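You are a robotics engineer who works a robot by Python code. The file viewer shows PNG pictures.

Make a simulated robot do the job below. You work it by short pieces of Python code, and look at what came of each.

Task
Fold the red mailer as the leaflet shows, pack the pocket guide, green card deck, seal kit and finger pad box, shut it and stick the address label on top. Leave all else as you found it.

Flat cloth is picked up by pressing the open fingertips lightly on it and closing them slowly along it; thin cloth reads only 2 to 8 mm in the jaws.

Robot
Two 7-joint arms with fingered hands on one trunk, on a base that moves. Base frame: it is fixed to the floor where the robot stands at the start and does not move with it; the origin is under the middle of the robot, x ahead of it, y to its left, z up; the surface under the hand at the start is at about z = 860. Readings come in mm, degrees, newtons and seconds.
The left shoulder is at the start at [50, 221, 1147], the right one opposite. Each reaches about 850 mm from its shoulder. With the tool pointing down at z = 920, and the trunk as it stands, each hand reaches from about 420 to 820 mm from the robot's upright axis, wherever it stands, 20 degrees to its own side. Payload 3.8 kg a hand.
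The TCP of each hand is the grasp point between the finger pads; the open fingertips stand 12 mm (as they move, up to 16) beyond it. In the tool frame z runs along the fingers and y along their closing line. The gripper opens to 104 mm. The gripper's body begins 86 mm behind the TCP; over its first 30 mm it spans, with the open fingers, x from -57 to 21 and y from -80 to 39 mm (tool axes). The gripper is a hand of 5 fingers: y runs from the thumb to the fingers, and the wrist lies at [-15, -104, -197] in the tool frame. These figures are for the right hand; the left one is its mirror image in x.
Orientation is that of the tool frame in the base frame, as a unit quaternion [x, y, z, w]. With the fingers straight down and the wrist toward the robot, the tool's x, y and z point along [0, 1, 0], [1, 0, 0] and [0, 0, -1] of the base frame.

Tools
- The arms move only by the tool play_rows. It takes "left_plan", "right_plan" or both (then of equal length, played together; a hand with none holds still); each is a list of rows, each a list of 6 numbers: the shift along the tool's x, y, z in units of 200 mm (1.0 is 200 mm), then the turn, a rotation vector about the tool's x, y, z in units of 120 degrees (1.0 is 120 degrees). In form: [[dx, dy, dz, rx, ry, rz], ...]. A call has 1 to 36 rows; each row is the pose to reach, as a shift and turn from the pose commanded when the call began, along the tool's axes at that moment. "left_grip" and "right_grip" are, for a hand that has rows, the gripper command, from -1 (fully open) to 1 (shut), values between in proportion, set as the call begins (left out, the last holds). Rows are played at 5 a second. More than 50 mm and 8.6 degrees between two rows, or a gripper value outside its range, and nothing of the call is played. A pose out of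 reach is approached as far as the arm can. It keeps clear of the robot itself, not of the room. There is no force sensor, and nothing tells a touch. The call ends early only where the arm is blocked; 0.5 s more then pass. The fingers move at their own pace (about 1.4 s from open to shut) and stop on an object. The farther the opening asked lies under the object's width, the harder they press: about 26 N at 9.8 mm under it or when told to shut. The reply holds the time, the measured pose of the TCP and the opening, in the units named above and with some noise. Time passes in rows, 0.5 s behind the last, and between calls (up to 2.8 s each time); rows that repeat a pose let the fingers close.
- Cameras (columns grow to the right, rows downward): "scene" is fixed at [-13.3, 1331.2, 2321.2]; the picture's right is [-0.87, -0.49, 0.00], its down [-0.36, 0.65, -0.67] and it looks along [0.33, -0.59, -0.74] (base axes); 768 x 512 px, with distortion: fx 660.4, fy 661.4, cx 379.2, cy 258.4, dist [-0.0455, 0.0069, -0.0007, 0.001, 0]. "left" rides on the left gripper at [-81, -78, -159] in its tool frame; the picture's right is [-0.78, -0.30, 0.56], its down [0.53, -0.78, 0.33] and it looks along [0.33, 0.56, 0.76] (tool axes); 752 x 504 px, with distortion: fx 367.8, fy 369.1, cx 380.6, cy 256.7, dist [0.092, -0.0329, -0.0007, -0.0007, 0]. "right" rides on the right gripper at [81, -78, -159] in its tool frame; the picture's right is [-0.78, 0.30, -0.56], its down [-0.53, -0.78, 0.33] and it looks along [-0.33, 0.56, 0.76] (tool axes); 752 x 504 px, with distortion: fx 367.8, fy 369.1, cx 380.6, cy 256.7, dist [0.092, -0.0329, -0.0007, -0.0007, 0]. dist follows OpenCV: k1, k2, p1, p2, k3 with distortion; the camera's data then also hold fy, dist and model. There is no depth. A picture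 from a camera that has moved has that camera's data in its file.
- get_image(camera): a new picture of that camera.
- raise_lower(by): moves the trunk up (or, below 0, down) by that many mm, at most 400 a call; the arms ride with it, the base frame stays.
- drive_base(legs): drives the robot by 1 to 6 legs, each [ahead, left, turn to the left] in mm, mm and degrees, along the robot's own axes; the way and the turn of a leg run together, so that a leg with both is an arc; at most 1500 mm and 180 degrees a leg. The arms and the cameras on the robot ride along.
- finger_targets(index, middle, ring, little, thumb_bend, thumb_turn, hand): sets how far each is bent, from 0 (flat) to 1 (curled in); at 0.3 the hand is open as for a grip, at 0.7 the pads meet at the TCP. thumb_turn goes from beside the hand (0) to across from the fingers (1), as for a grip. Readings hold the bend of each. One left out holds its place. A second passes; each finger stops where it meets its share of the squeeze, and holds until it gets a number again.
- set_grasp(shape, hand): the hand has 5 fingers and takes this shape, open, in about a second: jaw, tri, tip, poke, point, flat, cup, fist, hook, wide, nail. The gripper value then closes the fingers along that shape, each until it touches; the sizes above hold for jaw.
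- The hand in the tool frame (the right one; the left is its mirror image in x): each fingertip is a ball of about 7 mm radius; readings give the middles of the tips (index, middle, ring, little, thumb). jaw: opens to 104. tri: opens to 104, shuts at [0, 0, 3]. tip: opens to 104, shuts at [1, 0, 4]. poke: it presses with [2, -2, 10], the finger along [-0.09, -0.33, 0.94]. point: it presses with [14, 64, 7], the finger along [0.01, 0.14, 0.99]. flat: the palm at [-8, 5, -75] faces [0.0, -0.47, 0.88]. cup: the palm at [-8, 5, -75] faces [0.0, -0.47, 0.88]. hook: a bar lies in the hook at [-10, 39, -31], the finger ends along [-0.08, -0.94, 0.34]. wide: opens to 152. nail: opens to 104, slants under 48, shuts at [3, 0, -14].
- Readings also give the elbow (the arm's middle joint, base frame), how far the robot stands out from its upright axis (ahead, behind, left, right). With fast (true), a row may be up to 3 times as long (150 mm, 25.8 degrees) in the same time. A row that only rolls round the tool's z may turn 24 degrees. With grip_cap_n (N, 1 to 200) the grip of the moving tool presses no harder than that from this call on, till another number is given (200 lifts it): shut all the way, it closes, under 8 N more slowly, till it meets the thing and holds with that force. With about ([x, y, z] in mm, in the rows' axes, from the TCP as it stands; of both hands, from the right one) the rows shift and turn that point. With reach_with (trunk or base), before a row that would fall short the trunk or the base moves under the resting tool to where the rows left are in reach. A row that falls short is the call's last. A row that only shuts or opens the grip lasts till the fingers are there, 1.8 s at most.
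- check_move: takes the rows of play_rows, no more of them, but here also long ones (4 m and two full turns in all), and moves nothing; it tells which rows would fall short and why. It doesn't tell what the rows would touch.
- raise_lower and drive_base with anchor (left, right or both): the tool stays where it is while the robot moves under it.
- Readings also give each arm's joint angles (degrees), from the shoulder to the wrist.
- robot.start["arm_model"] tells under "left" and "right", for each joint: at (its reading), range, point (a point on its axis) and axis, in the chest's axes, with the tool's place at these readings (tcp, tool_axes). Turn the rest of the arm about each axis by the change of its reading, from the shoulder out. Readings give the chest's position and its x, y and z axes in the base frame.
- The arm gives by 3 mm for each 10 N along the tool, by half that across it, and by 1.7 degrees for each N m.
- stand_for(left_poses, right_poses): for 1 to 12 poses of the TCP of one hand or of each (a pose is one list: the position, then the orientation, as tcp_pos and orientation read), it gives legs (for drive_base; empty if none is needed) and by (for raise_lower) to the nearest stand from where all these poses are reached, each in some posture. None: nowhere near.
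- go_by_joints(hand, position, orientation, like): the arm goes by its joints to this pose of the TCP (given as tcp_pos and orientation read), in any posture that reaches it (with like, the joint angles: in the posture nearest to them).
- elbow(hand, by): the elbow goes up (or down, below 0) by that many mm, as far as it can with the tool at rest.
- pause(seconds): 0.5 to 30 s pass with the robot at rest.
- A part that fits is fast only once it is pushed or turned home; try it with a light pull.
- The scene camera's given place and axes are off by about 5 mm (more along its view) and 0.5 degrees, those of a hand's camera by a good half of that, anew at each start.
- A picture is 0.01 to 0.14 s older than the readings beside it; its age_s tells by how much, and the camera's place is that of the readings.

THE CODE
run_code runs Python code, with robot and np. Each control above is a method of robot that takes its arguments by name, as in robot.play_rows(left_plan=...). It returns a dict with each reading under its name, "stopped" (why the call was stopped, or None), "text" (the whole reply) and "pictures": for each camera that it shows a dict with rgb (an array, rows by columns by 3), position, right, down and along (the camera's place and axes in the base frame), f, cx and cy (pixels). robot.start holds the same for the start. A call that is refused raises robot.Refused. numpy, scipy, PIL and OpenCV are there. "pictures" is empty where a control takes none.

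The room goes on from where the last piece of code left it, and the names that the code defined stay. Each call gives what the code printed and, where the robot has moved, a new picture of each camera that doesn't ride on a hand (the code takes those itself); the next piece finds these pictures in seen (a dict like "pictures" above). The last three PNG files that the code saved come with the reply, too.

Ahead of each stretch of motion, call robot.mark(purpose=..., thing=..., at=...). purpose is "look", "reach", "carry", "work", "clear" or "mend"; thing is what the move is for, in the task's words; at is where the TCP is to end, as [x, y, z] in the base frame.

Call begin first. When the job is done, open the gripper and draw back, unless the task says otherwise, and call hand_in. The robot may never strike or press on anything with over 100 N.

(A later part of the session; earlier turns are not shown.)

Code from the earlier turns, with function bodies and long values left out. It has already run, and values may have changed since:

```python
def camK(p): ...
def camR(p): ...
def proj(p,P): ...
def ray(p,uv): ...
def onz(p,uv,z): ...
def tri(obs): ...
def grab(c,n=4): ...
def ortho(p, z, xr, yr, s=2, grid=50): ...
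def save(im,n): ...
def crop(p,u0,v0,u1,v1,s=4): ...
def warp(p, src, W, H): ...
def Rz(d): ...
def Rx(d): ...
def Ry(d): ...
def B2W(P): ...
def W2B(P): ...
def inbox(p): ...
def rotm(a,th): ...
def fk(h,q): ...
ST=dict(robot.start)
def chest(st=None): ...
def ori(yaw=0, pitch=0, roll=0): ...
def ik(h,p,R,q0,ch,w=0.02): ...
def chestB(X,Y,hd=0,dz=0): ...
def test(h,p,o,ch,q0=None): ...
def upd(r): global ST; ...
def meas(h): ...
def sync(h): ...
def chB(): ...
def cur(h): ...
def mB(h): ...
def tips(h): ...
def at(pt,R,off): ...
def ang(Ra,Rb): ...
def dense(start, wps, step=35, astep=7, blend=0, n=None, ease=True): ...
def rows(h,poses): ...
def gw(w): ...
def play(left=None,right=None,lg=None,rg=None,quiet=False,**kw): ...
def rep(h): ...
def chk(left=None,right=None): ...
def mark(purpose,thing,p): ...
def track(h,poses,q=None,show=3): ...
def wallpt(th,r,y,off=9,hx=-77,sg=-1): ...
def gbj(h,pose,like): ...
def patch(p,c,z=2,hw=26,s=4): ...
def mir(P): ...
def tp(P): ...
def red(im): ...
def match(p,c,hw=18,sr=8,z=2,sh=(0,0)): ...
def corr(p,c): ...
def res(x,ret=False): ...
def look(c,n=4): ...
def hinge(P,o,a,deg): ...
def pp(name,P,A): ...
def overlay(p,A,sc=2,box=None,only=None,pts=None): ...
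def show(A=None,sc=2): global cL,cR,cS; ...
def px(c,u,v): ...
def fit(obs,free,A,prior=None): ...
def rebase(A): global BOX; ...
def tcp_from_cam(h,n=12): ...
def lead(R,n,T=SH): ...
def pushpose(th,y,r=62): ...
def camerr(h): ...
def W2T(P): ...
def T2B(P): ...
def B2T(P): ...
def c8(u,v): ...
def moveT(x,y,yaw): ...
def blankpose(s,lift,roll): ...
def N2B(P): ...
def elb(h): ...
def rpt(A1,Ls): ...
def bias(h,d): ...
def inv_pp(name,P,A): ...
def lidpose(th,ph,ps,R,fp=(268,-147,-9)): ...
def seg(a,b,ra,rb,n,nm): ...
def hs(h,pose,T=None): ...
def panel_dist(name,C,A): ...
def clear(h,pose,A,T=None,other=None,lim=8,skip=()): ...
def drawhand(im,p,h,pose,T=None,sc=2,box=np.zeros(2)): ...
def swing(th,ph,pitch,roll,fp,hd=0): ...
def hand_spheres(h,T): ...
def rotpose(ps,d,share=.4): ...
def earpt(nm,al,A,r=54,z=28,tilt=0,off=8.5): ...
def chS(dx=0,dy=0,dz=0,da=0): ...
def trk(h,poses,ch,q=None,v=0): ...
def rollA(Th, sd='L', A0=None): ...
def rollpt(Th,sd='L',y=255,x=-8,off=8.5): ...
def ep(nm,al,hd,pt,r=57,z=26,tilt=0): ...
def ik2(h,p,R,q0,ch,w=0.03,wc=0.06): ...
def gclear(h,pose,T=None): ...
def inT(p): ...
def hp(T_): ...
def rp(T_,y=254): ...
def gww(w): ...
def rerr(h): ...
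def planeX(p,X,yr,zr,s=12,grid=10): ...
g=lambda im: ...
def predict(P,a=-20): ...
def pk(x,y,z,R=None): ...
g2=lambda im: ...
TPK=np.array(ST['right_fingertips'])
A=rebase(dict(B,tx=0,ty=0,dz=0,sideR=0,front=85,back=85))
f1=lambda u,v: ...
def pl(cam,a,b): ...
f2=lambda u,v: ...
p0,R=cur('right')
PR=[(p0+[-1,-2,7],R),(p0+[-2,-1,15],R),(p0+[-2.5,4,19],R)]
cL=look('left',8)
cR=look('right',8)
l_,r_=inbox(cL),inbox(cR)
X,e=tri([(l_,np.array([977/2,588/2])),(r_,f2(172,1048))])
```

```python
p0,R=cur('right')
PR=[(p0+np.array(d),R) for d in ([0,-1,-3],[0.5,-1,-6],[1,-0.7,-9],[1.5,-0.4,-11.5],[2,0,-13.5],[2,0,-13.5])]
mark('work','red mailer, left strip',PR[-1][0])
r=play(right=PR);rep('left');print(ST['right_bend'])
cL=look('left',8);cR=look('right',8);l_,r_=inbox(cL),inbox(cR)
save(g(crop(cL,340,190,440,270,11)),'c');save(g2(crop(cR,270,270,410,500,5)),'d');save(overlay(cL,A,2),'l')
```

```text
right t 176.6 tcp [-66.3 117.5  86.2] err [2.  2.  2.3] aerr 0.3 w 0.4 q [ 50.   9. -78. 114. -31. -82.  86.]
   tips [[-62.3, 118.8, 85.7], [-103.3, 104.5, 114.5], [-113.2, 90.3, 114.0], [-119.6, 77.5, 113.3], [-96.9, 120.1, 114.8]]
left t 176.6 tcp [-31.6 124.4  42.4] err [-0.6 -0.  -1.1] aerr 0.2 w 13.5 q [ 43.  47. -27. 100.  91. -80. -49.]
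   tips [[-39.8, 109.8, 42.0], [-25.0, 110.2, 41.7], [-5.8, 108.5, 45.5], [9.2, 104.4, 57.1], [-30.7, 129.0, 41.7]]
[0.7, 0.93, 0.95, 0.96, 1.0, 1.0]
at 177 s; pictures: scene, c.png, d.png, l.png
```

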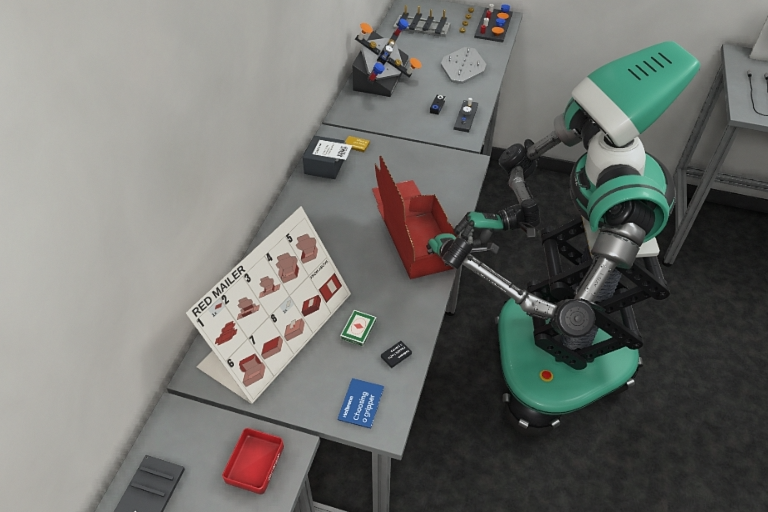

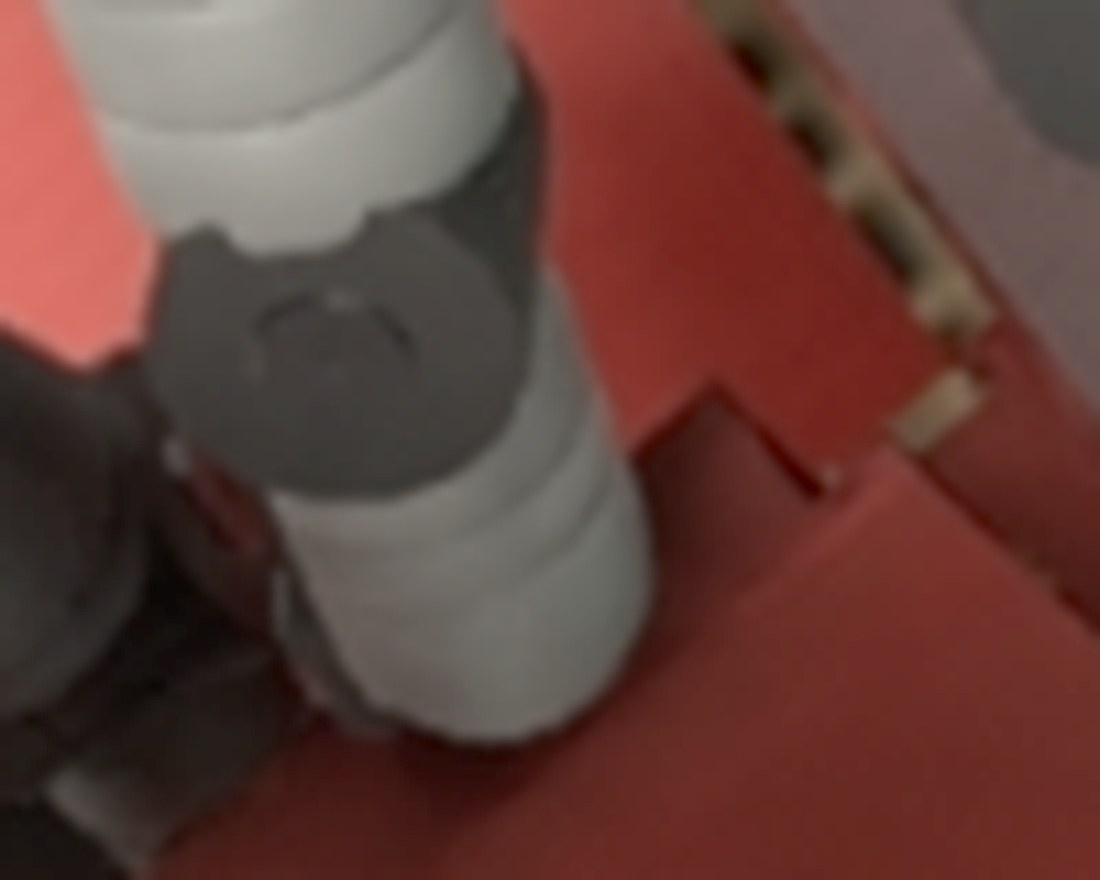

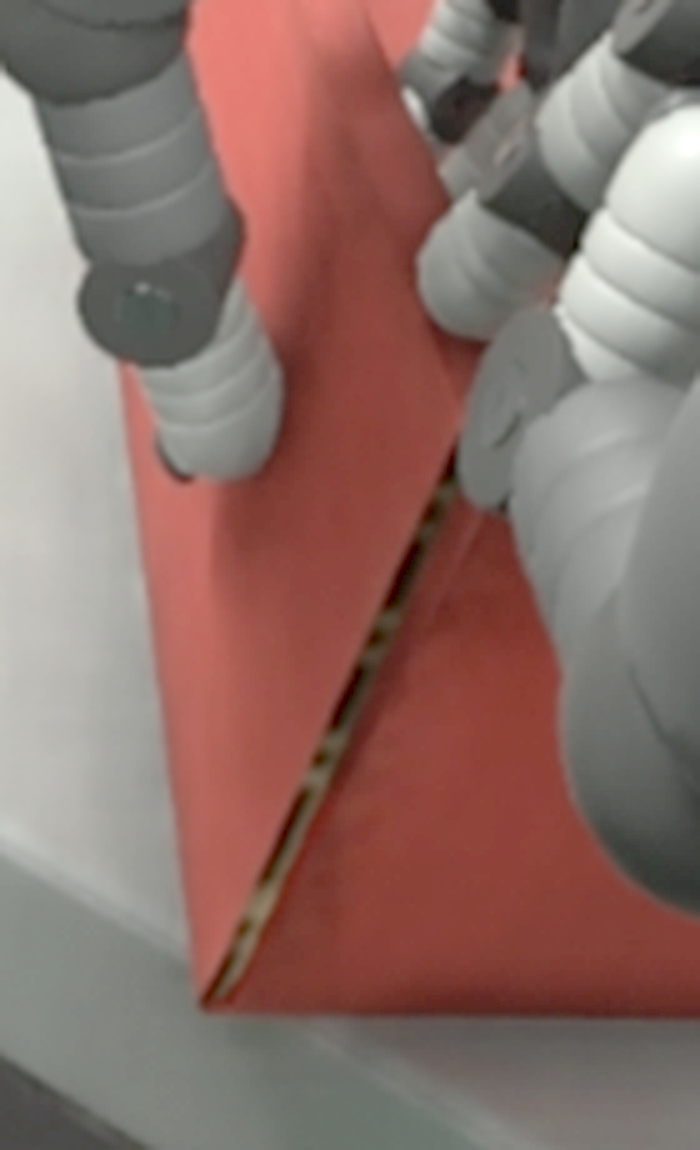

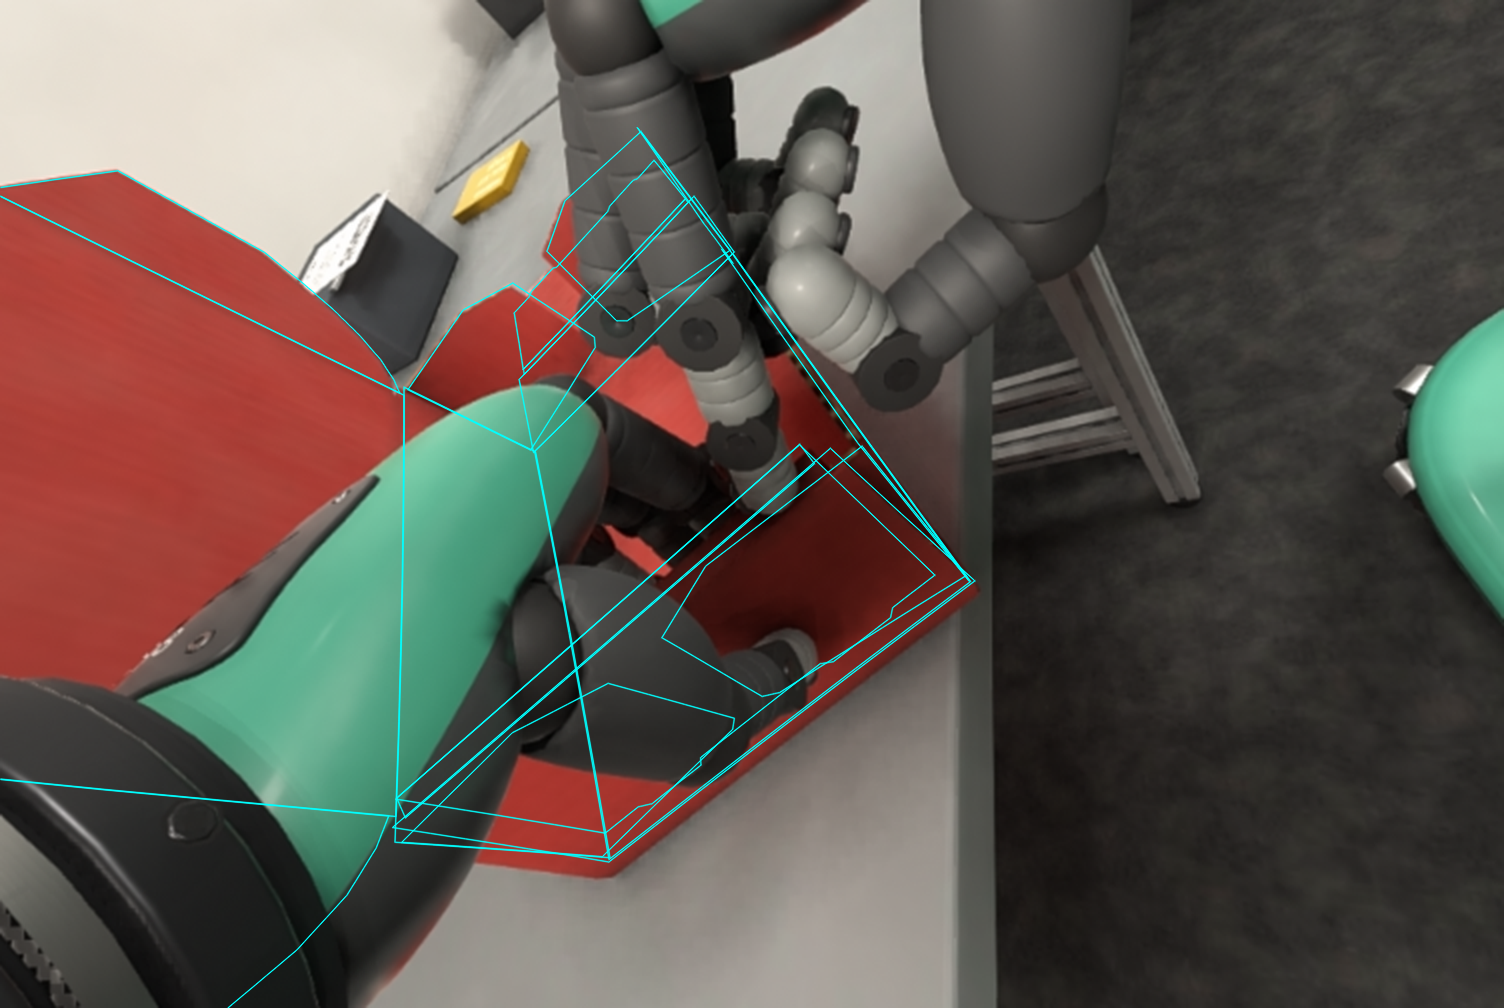

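```python
print(B2T([-62,118,0]),B2T([-78,121,0]))
p0,R=cur('right');pL,RL=cur('left')
S_=(.25,.5,.75,1,1)
PR=[(p0+np.array([1,0,-9])*s,R) for s in S_];PL=[(pL+np.array([0,0,-2.5])*min(1,2*s),RL) for s in S_]
mark('work','red mailer, left strip',PR[-1][0])
r=play(left=PL,right=PR);print(ST['right_bend'])
cL=look('left',8);cR=look('right',8);l_,r_=inbox(cL),inbox(cR)
save(g(crop(cL,340,190,440,270,11)),'c');save(g2(crop(cR,270,270,410,500,5)),'d');save(overlay(cL,A,2),'l')
```

```text
[-122.28  110.58    0.  ] [-137.27  104.25    0.  ]
left t 178.1 tcp [-32.  123.5  42.9] err [-1.  -0.9  1.9] aerr 0.2 w 13.5 q [ 43.  46. -27. 100.  91. -80. -49.]
   tips [[-39.5, 109.5, 43.1], [-25.0, 109.5, 43.5], [-6.0, 109.1, 45.4], [8.8, 103.5, 57.8], [-30.9, 128.2, 41.1]]
right t 178.1 tcp [-68.7 119.1  84.8] err [-1.4  3.7  9.9] aerr 1.0 w 0.4 q [ 50.  10. -79. 114. -32. -82.  87.]
   tips [[-61.8, 119.0, 85.9], [-106.0, 106.1, 112.6], [-115.9, 91.9, 112.0], [-122.3, 79.1, 111.2], [-99.6, 121.7, 113.0]]
[0.68, 0.93, 0.95, 0.96, 1.0, 1.0]
at 178 s; pictures: scene, c.png, d.png, l.png
```

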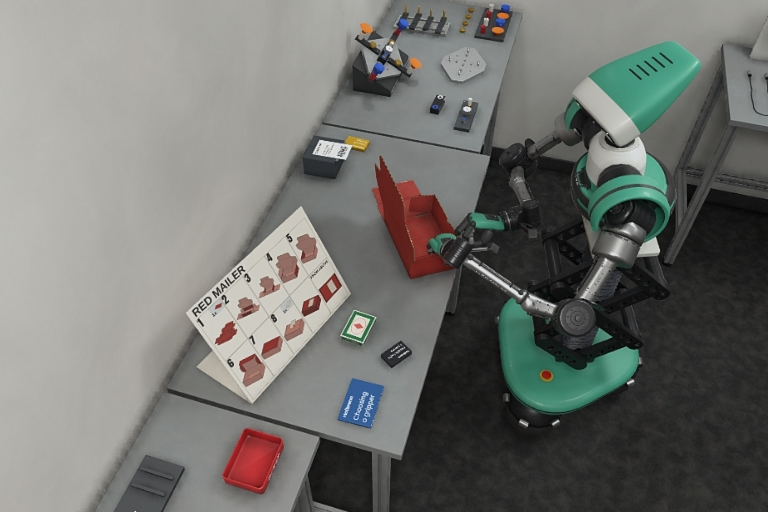

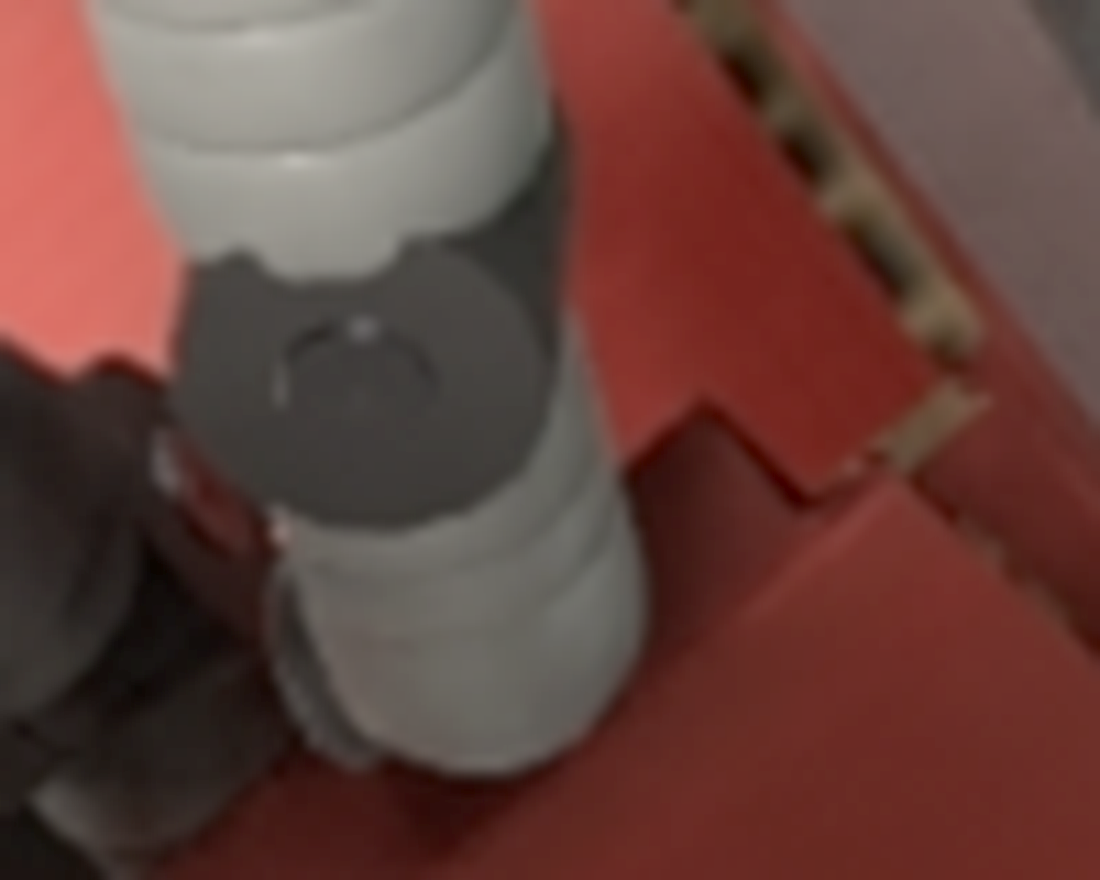

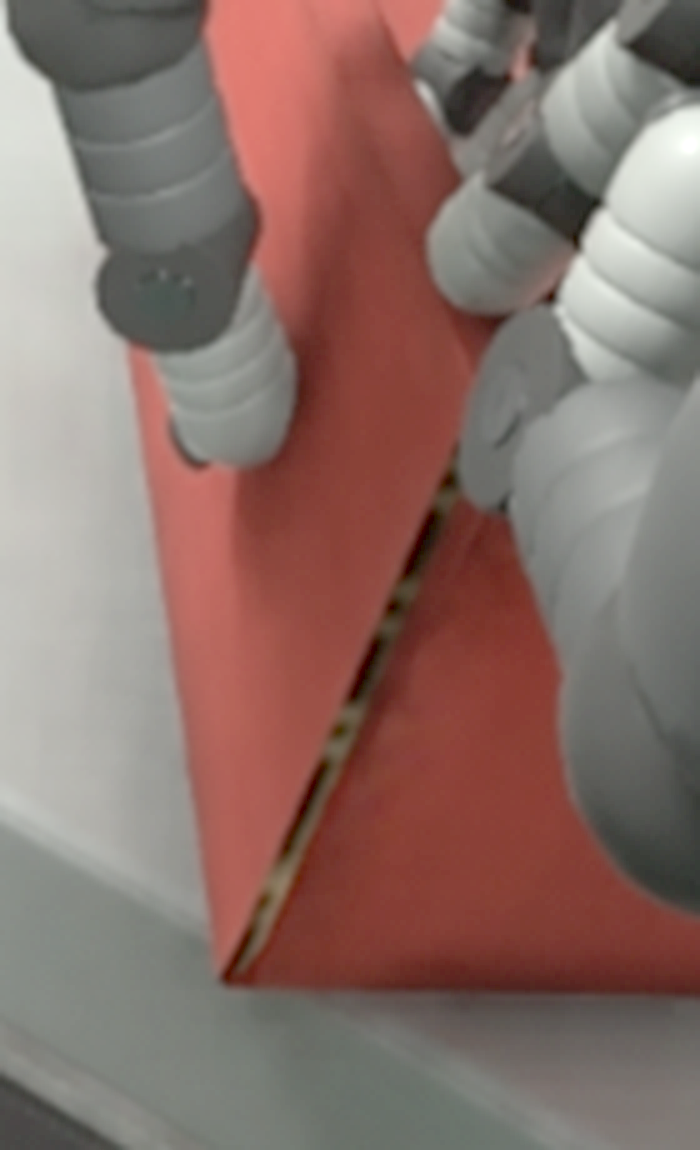

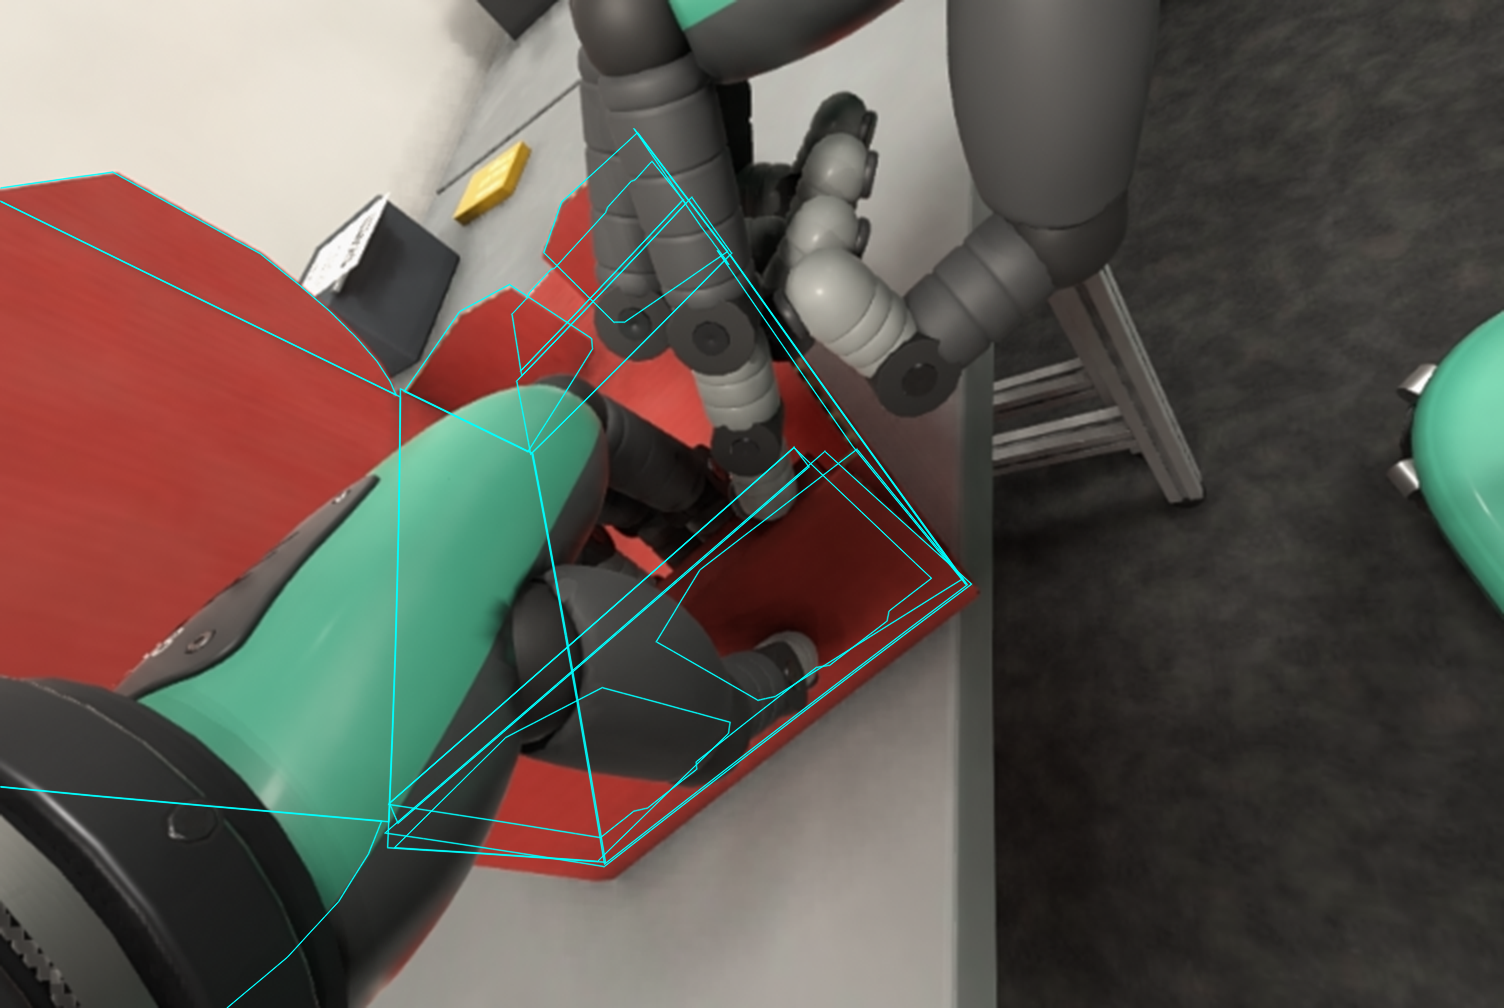

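```python
mark('work','red mailer, left inner wall',cur('left')[0])
r=play(left=[cur('left')]*4,lg=1,grip_cap_n=12);rep('right');print(ST['left_bend'])
def peek():
    global cL,cR,l_,r_
    cL=look('left',8);cR=look('right',8);l_,r_=inbox(cL),inbox(cR)
    save(g(crop(cL,340,190,440,270,11)),'c');save(g2(crop(cR,270,270,410,500,5)),'d');save(overlay(cL,A,2),'l')
peek()
```

```text
left t 179.1 tcp [-33.4 123.6  43.3] err [-2.3 -0.8  2.3] aerr 0.2 w 12.8 q [ 43.  46. -27. 100.  91. -80. -49.]
   tips [[-41.4, 108.7, 42.9], [-24.3, 108.9, 43.6], [-7.3, 109.2, 45.8], [7.4, 103.7, 58.2], [-32.6, 128.9, 40.1]]
right t 179.1 tcp [-66.6 118.5  83.6] err [0.7 3.  8.7] aerr 1.1 w 0.4 q [ 50.  10. -79. 113. -32. -82.  87.]
   tips [[-63.1, 120.3, 83.6], [-103.9, 105.4, 111.3], [-113.8, 91.1, 110.6], [-120.2, 78.4, 109.8], [-97.5, 121.0, 111.8]]
[0.65, 0.67, 0.68, 0.65, 0.73, 1.0]
at 179 s; pictures: scene, c.png, d.png, l.png
```

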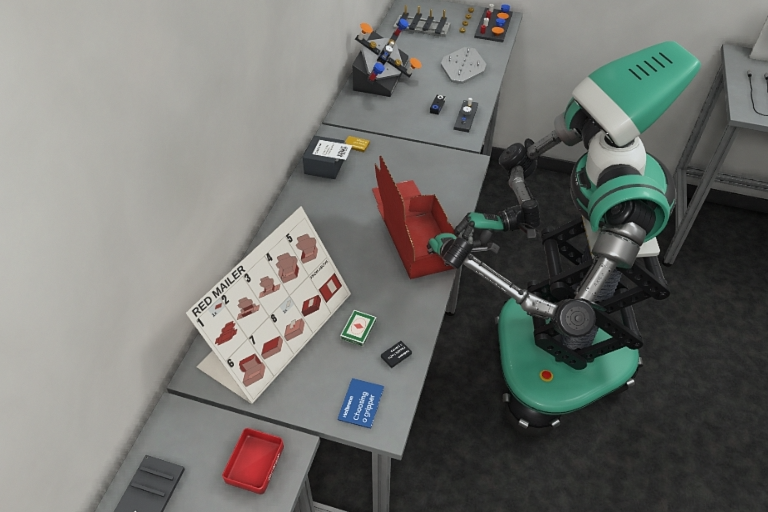

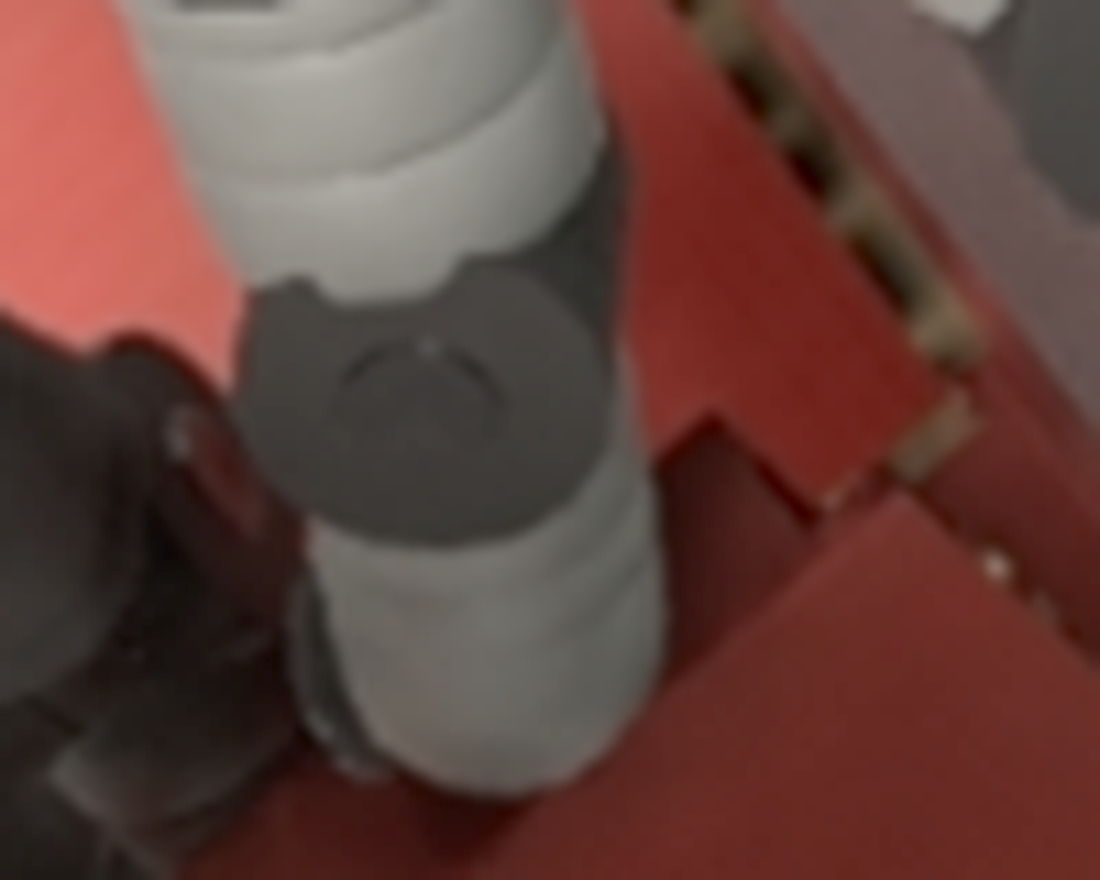

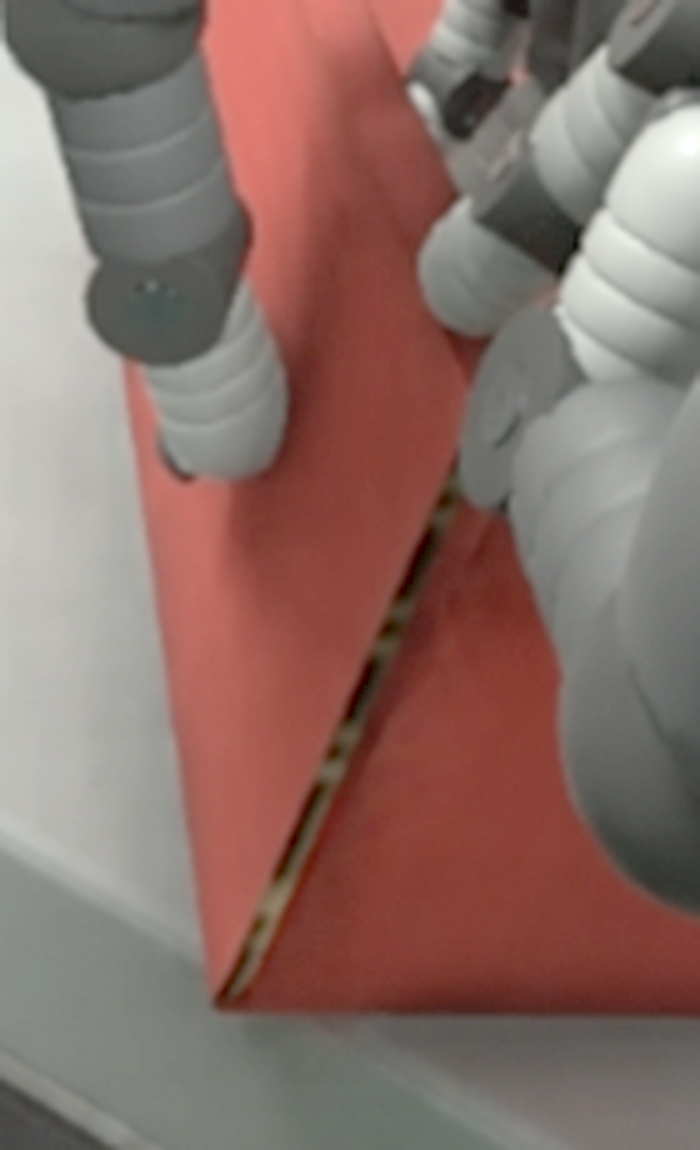

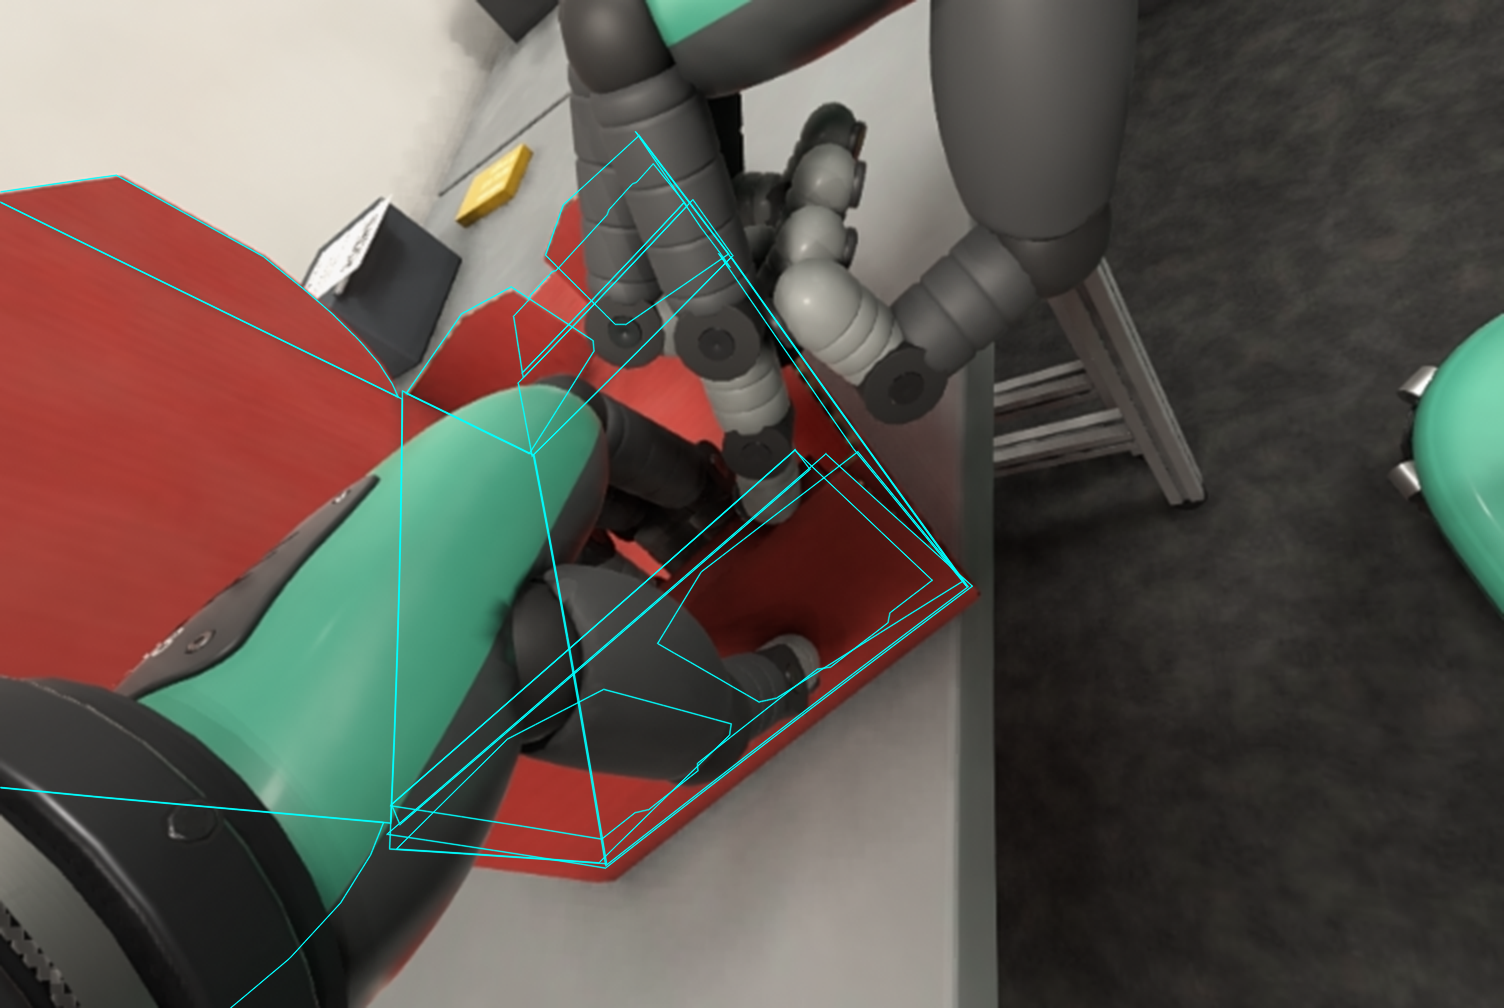

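```python
mark('work','red mailer, left inner wall',cur('left')[0])
r=upd(robot.finger_targets(index=.56,middle=.56,ring=.56,little=.56,hand='left'));rep('left');rep('right');print(ST['left_bend'])
peek()
```

```text
left t 180.4 tcp [-33.5 124.   44.7] err [-2.5 -0.4  3.7] aerr 0.1 w 19.0 q [ 43.  46. -27. 100.  92. -80. -49.]
   tips [[-43.1, 99.6, 46.0], [-27.4, 96.9, 46.1], [-9.2, 94.7, 48.8], [4.5, 93.2, 59.6], [-32.5, 129.8, 40.4]]
right t 180.4 tcp [-65.7 117.4  84.5] err [1.6 2.  9.6] aerr 0.9 w 0.4 q [ 50.  10. -79. 113. -32. -82.  87.]
   tips [[-62.2, 119.5, 84.0], [-102.9, 104.4, 112.4], [-112.9, 90.2, 111.7], [-119.2, 77.4, 110.9], [-96.5, 120.0, 112.8]]
[0.57, 0.57, 0.57, 0.56, 0.71, 1.0]
at 180 s; pictures: scene, c.png, d.png, l.png
```

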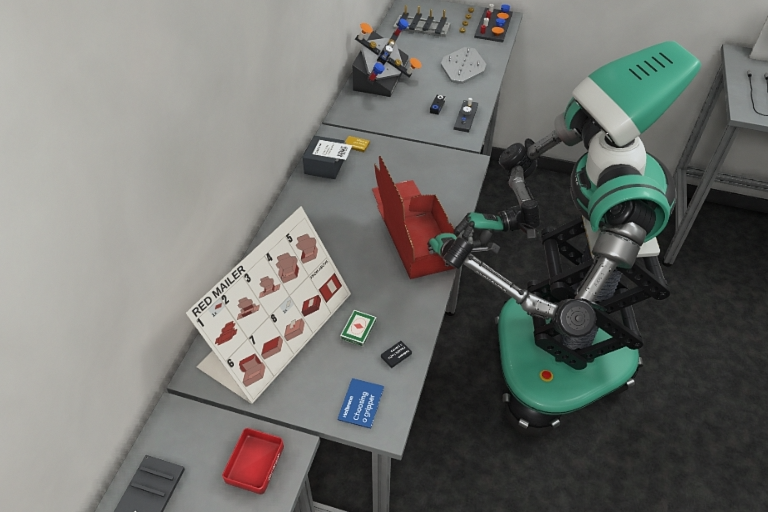

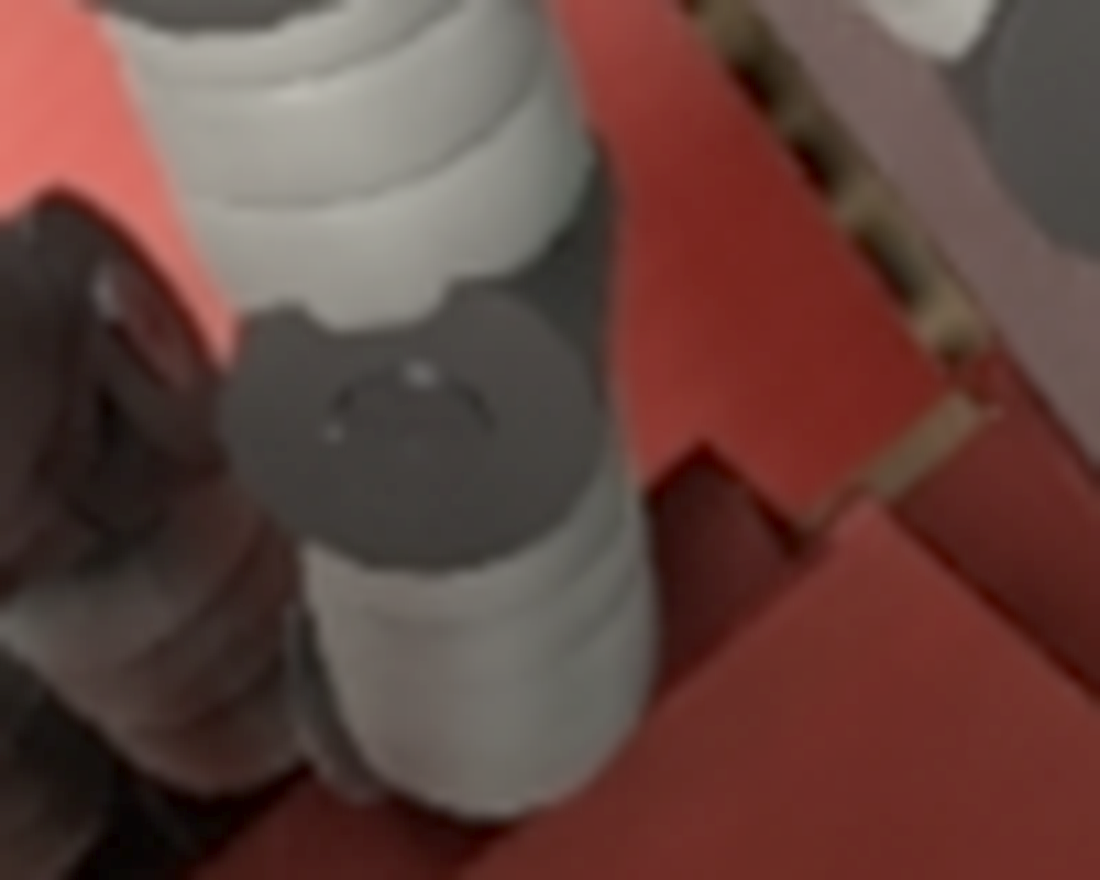

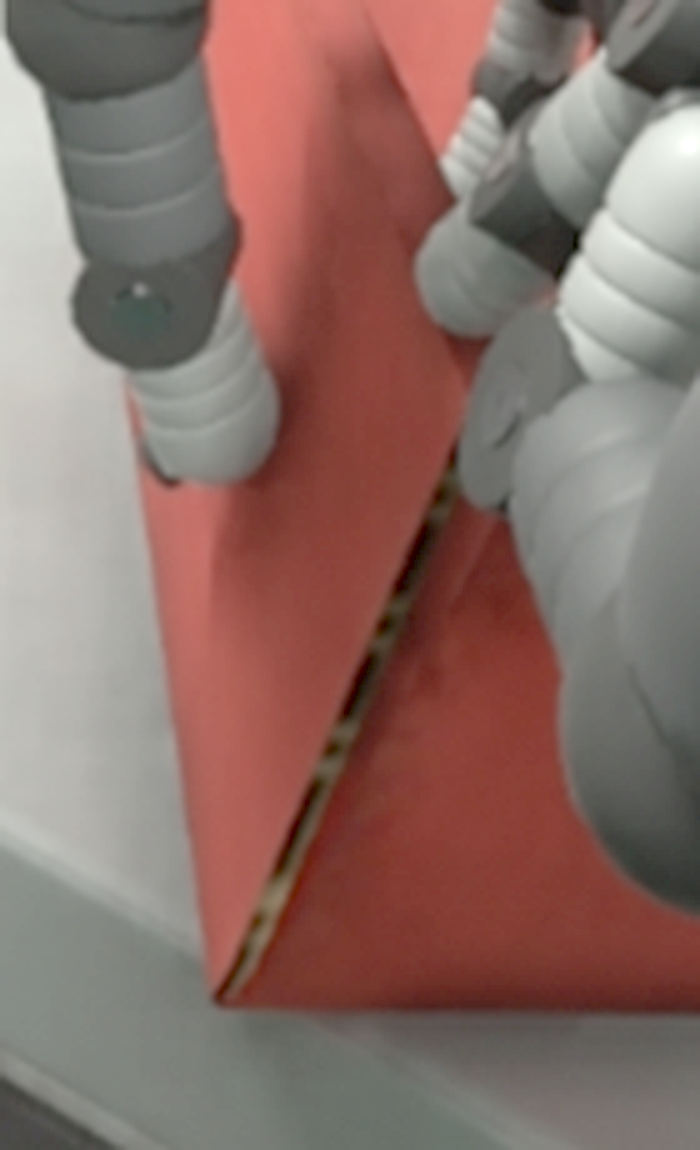

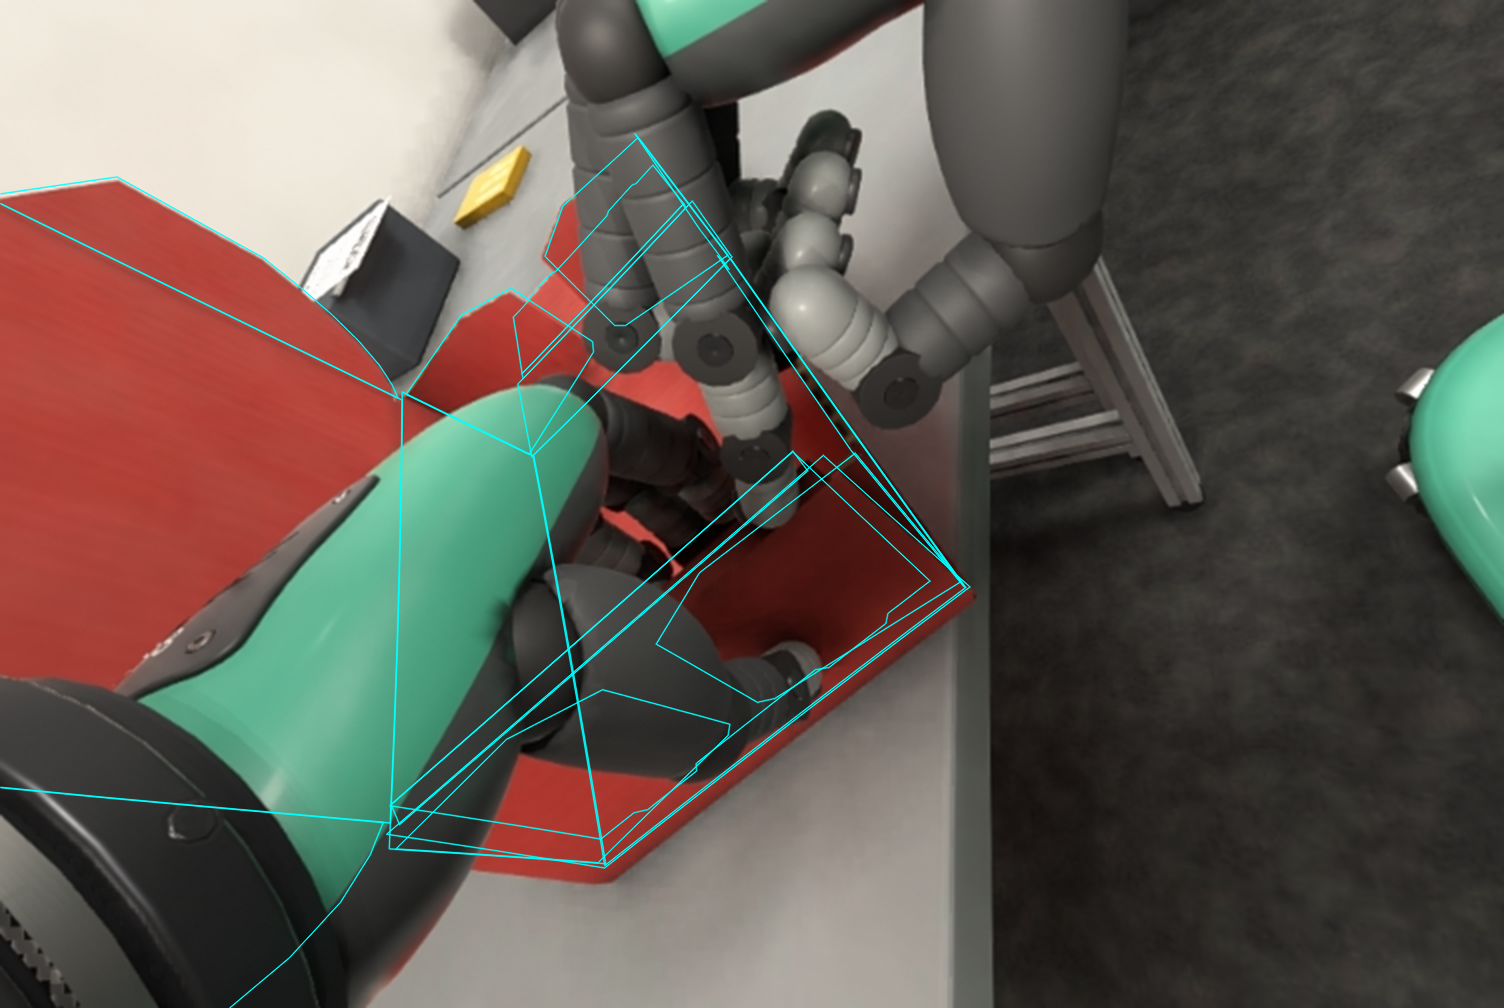

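```python
def camat(h,pose):
    c=inbox(cR if h=='right' else cL);p,R=mB(h);M=pose[1]@R.T
    return dict(c,position=pose[0]+M@(c['position']-p),right=M@c['right'],down=M@c['down'],along=M@c['along'])
for pos,o in [((-70,-48,122),(4,5,0)),((-40,-20,105),(15,5,0)),((-30,0,100),(20,8,10)),((-25,10,100),(15,10,15)),((-20,20,105),(10,12,20))]:
    P=(np.array(pos,float),ori(*o));c=camat('right',P);q,e=ik('right',P[0],P[1],np.array(ST['right_joint angles']),chB())
    print(pos,o,c['position'].round(),proj(c,np.array([[-55,114,1],[-25,114,1],[40,114,1],[-73,114,82.]])).round().tolist(),round(e,1),q.round(),clear('right',P,A,TPK,hs('left',mB('left'))))
```

```text
(-70, -48, 122) (4, 5, 0) [-168.   26.  271.] [[73.0, 216.0], [111.0, 188.0], [175.0, 139.0], [40.0, 155.0]] 0.0 [ 62.  24. -49. 114.  36. -91.  38.] {}
(-40, -20, 105) (15, 5, 0) [-150.   34.  254.] [[116.0, 236.0], [159.0, 211.0], [230.0, 170.0], [92.0, 175.0]] 0.0 [ 64.  21. -51. 105.  41. -82.  27.] {}
(-30, 0, 100) (20, 8, 10) [-143.   16.  256.] [[162.0, 289.0], [201.0, 264.0], [267.0, 221.0], [130.0, 231.0]] 0.0 [ 60.  20. -46. 101.  48. -74.  22.] {}
(-25, 10, 100) (15, 10, 15) [-137.   23.  256.] [[167.0, 333.0], [203.0, 301.0], [264.0, 248.0], [128.0, 284.0]] 0.0 [ 59.  20. -48. 102.  46. -70.  31.] {}
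(-20, 20, 105) (10, 12, 20) [-133.   29.  261.] [[178.0, 380.0], [210.0, 342.0], [264.0, 279.0], [135.0, 341.0]] 0.0 [ 59.  21. -49. 104.  43. -67.  41.] {}
at 180 s; pictures: none, as the robot has not moved
```

```python
p0,R=cur('right')
wps=[(p0+[-4,-2,26],R),(np.array([-60,60,118.]),ori(0,28,16)),(np.array([-22,5,102.]),ori(12,12,15))]
P=dense(cur('right'),wps,step=35,blend=0.6)
oth=hs('left',mB('left'))
print([clear('right',p,A,TPK,oth,skip=('stripL','sideL','innerL','earFL')) for p in P])
mark('clear','red mailer, left strip',wps[-1][0])
r=play(right=P);rep('left')
cR=look('right',12);cL=look('left',8)
save(overlay(cR,A,2),'r');save(g2(crop(cR,100,200,300,370,6)),'c');save(g(crop(cL,340,190,440,270,11)),'d')
```

```text
[{'middleP>>palm': 7}, {'indexT>>indexP': 5}, {'indexT>>indexP': 3}, {'indexT>>indexP': 14}, {'indexT>>middleP': 25}, {}, {}, {}]
right t 182.6 tcp [-19.2   7.  100. ] err [ 2.8  2.  -2. ] aerr 0.4 w 0.4 q [ 66.  26. -57. 104.  47. -64.  41.]
   tips [[-22.4, 9.4, 98.4], [-28.2, -16.2, 141.5], [-29.5, -33.2, 144.6], [-28.8, -47.4, 146.0], [-30.2, 0.5, 140.0]]
left t 182.6 tcp [-31.9 123.6  42.7] err [-0.9 -0.8  1.7] aerr 0.2 w 18.5 q [ 43.  46. -27. 100.  92. -80. -49.]
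   tips [[-43.1, 97.6, 44.2], [-24.1, 97.1, 44.9], [-7.6, 94.3, 46.8], [6.1, 92.7, 57.5], [-31.4, 129.8, 40.0]]
at 183 s; pictures: scene, r.png, c.png, d.png
```

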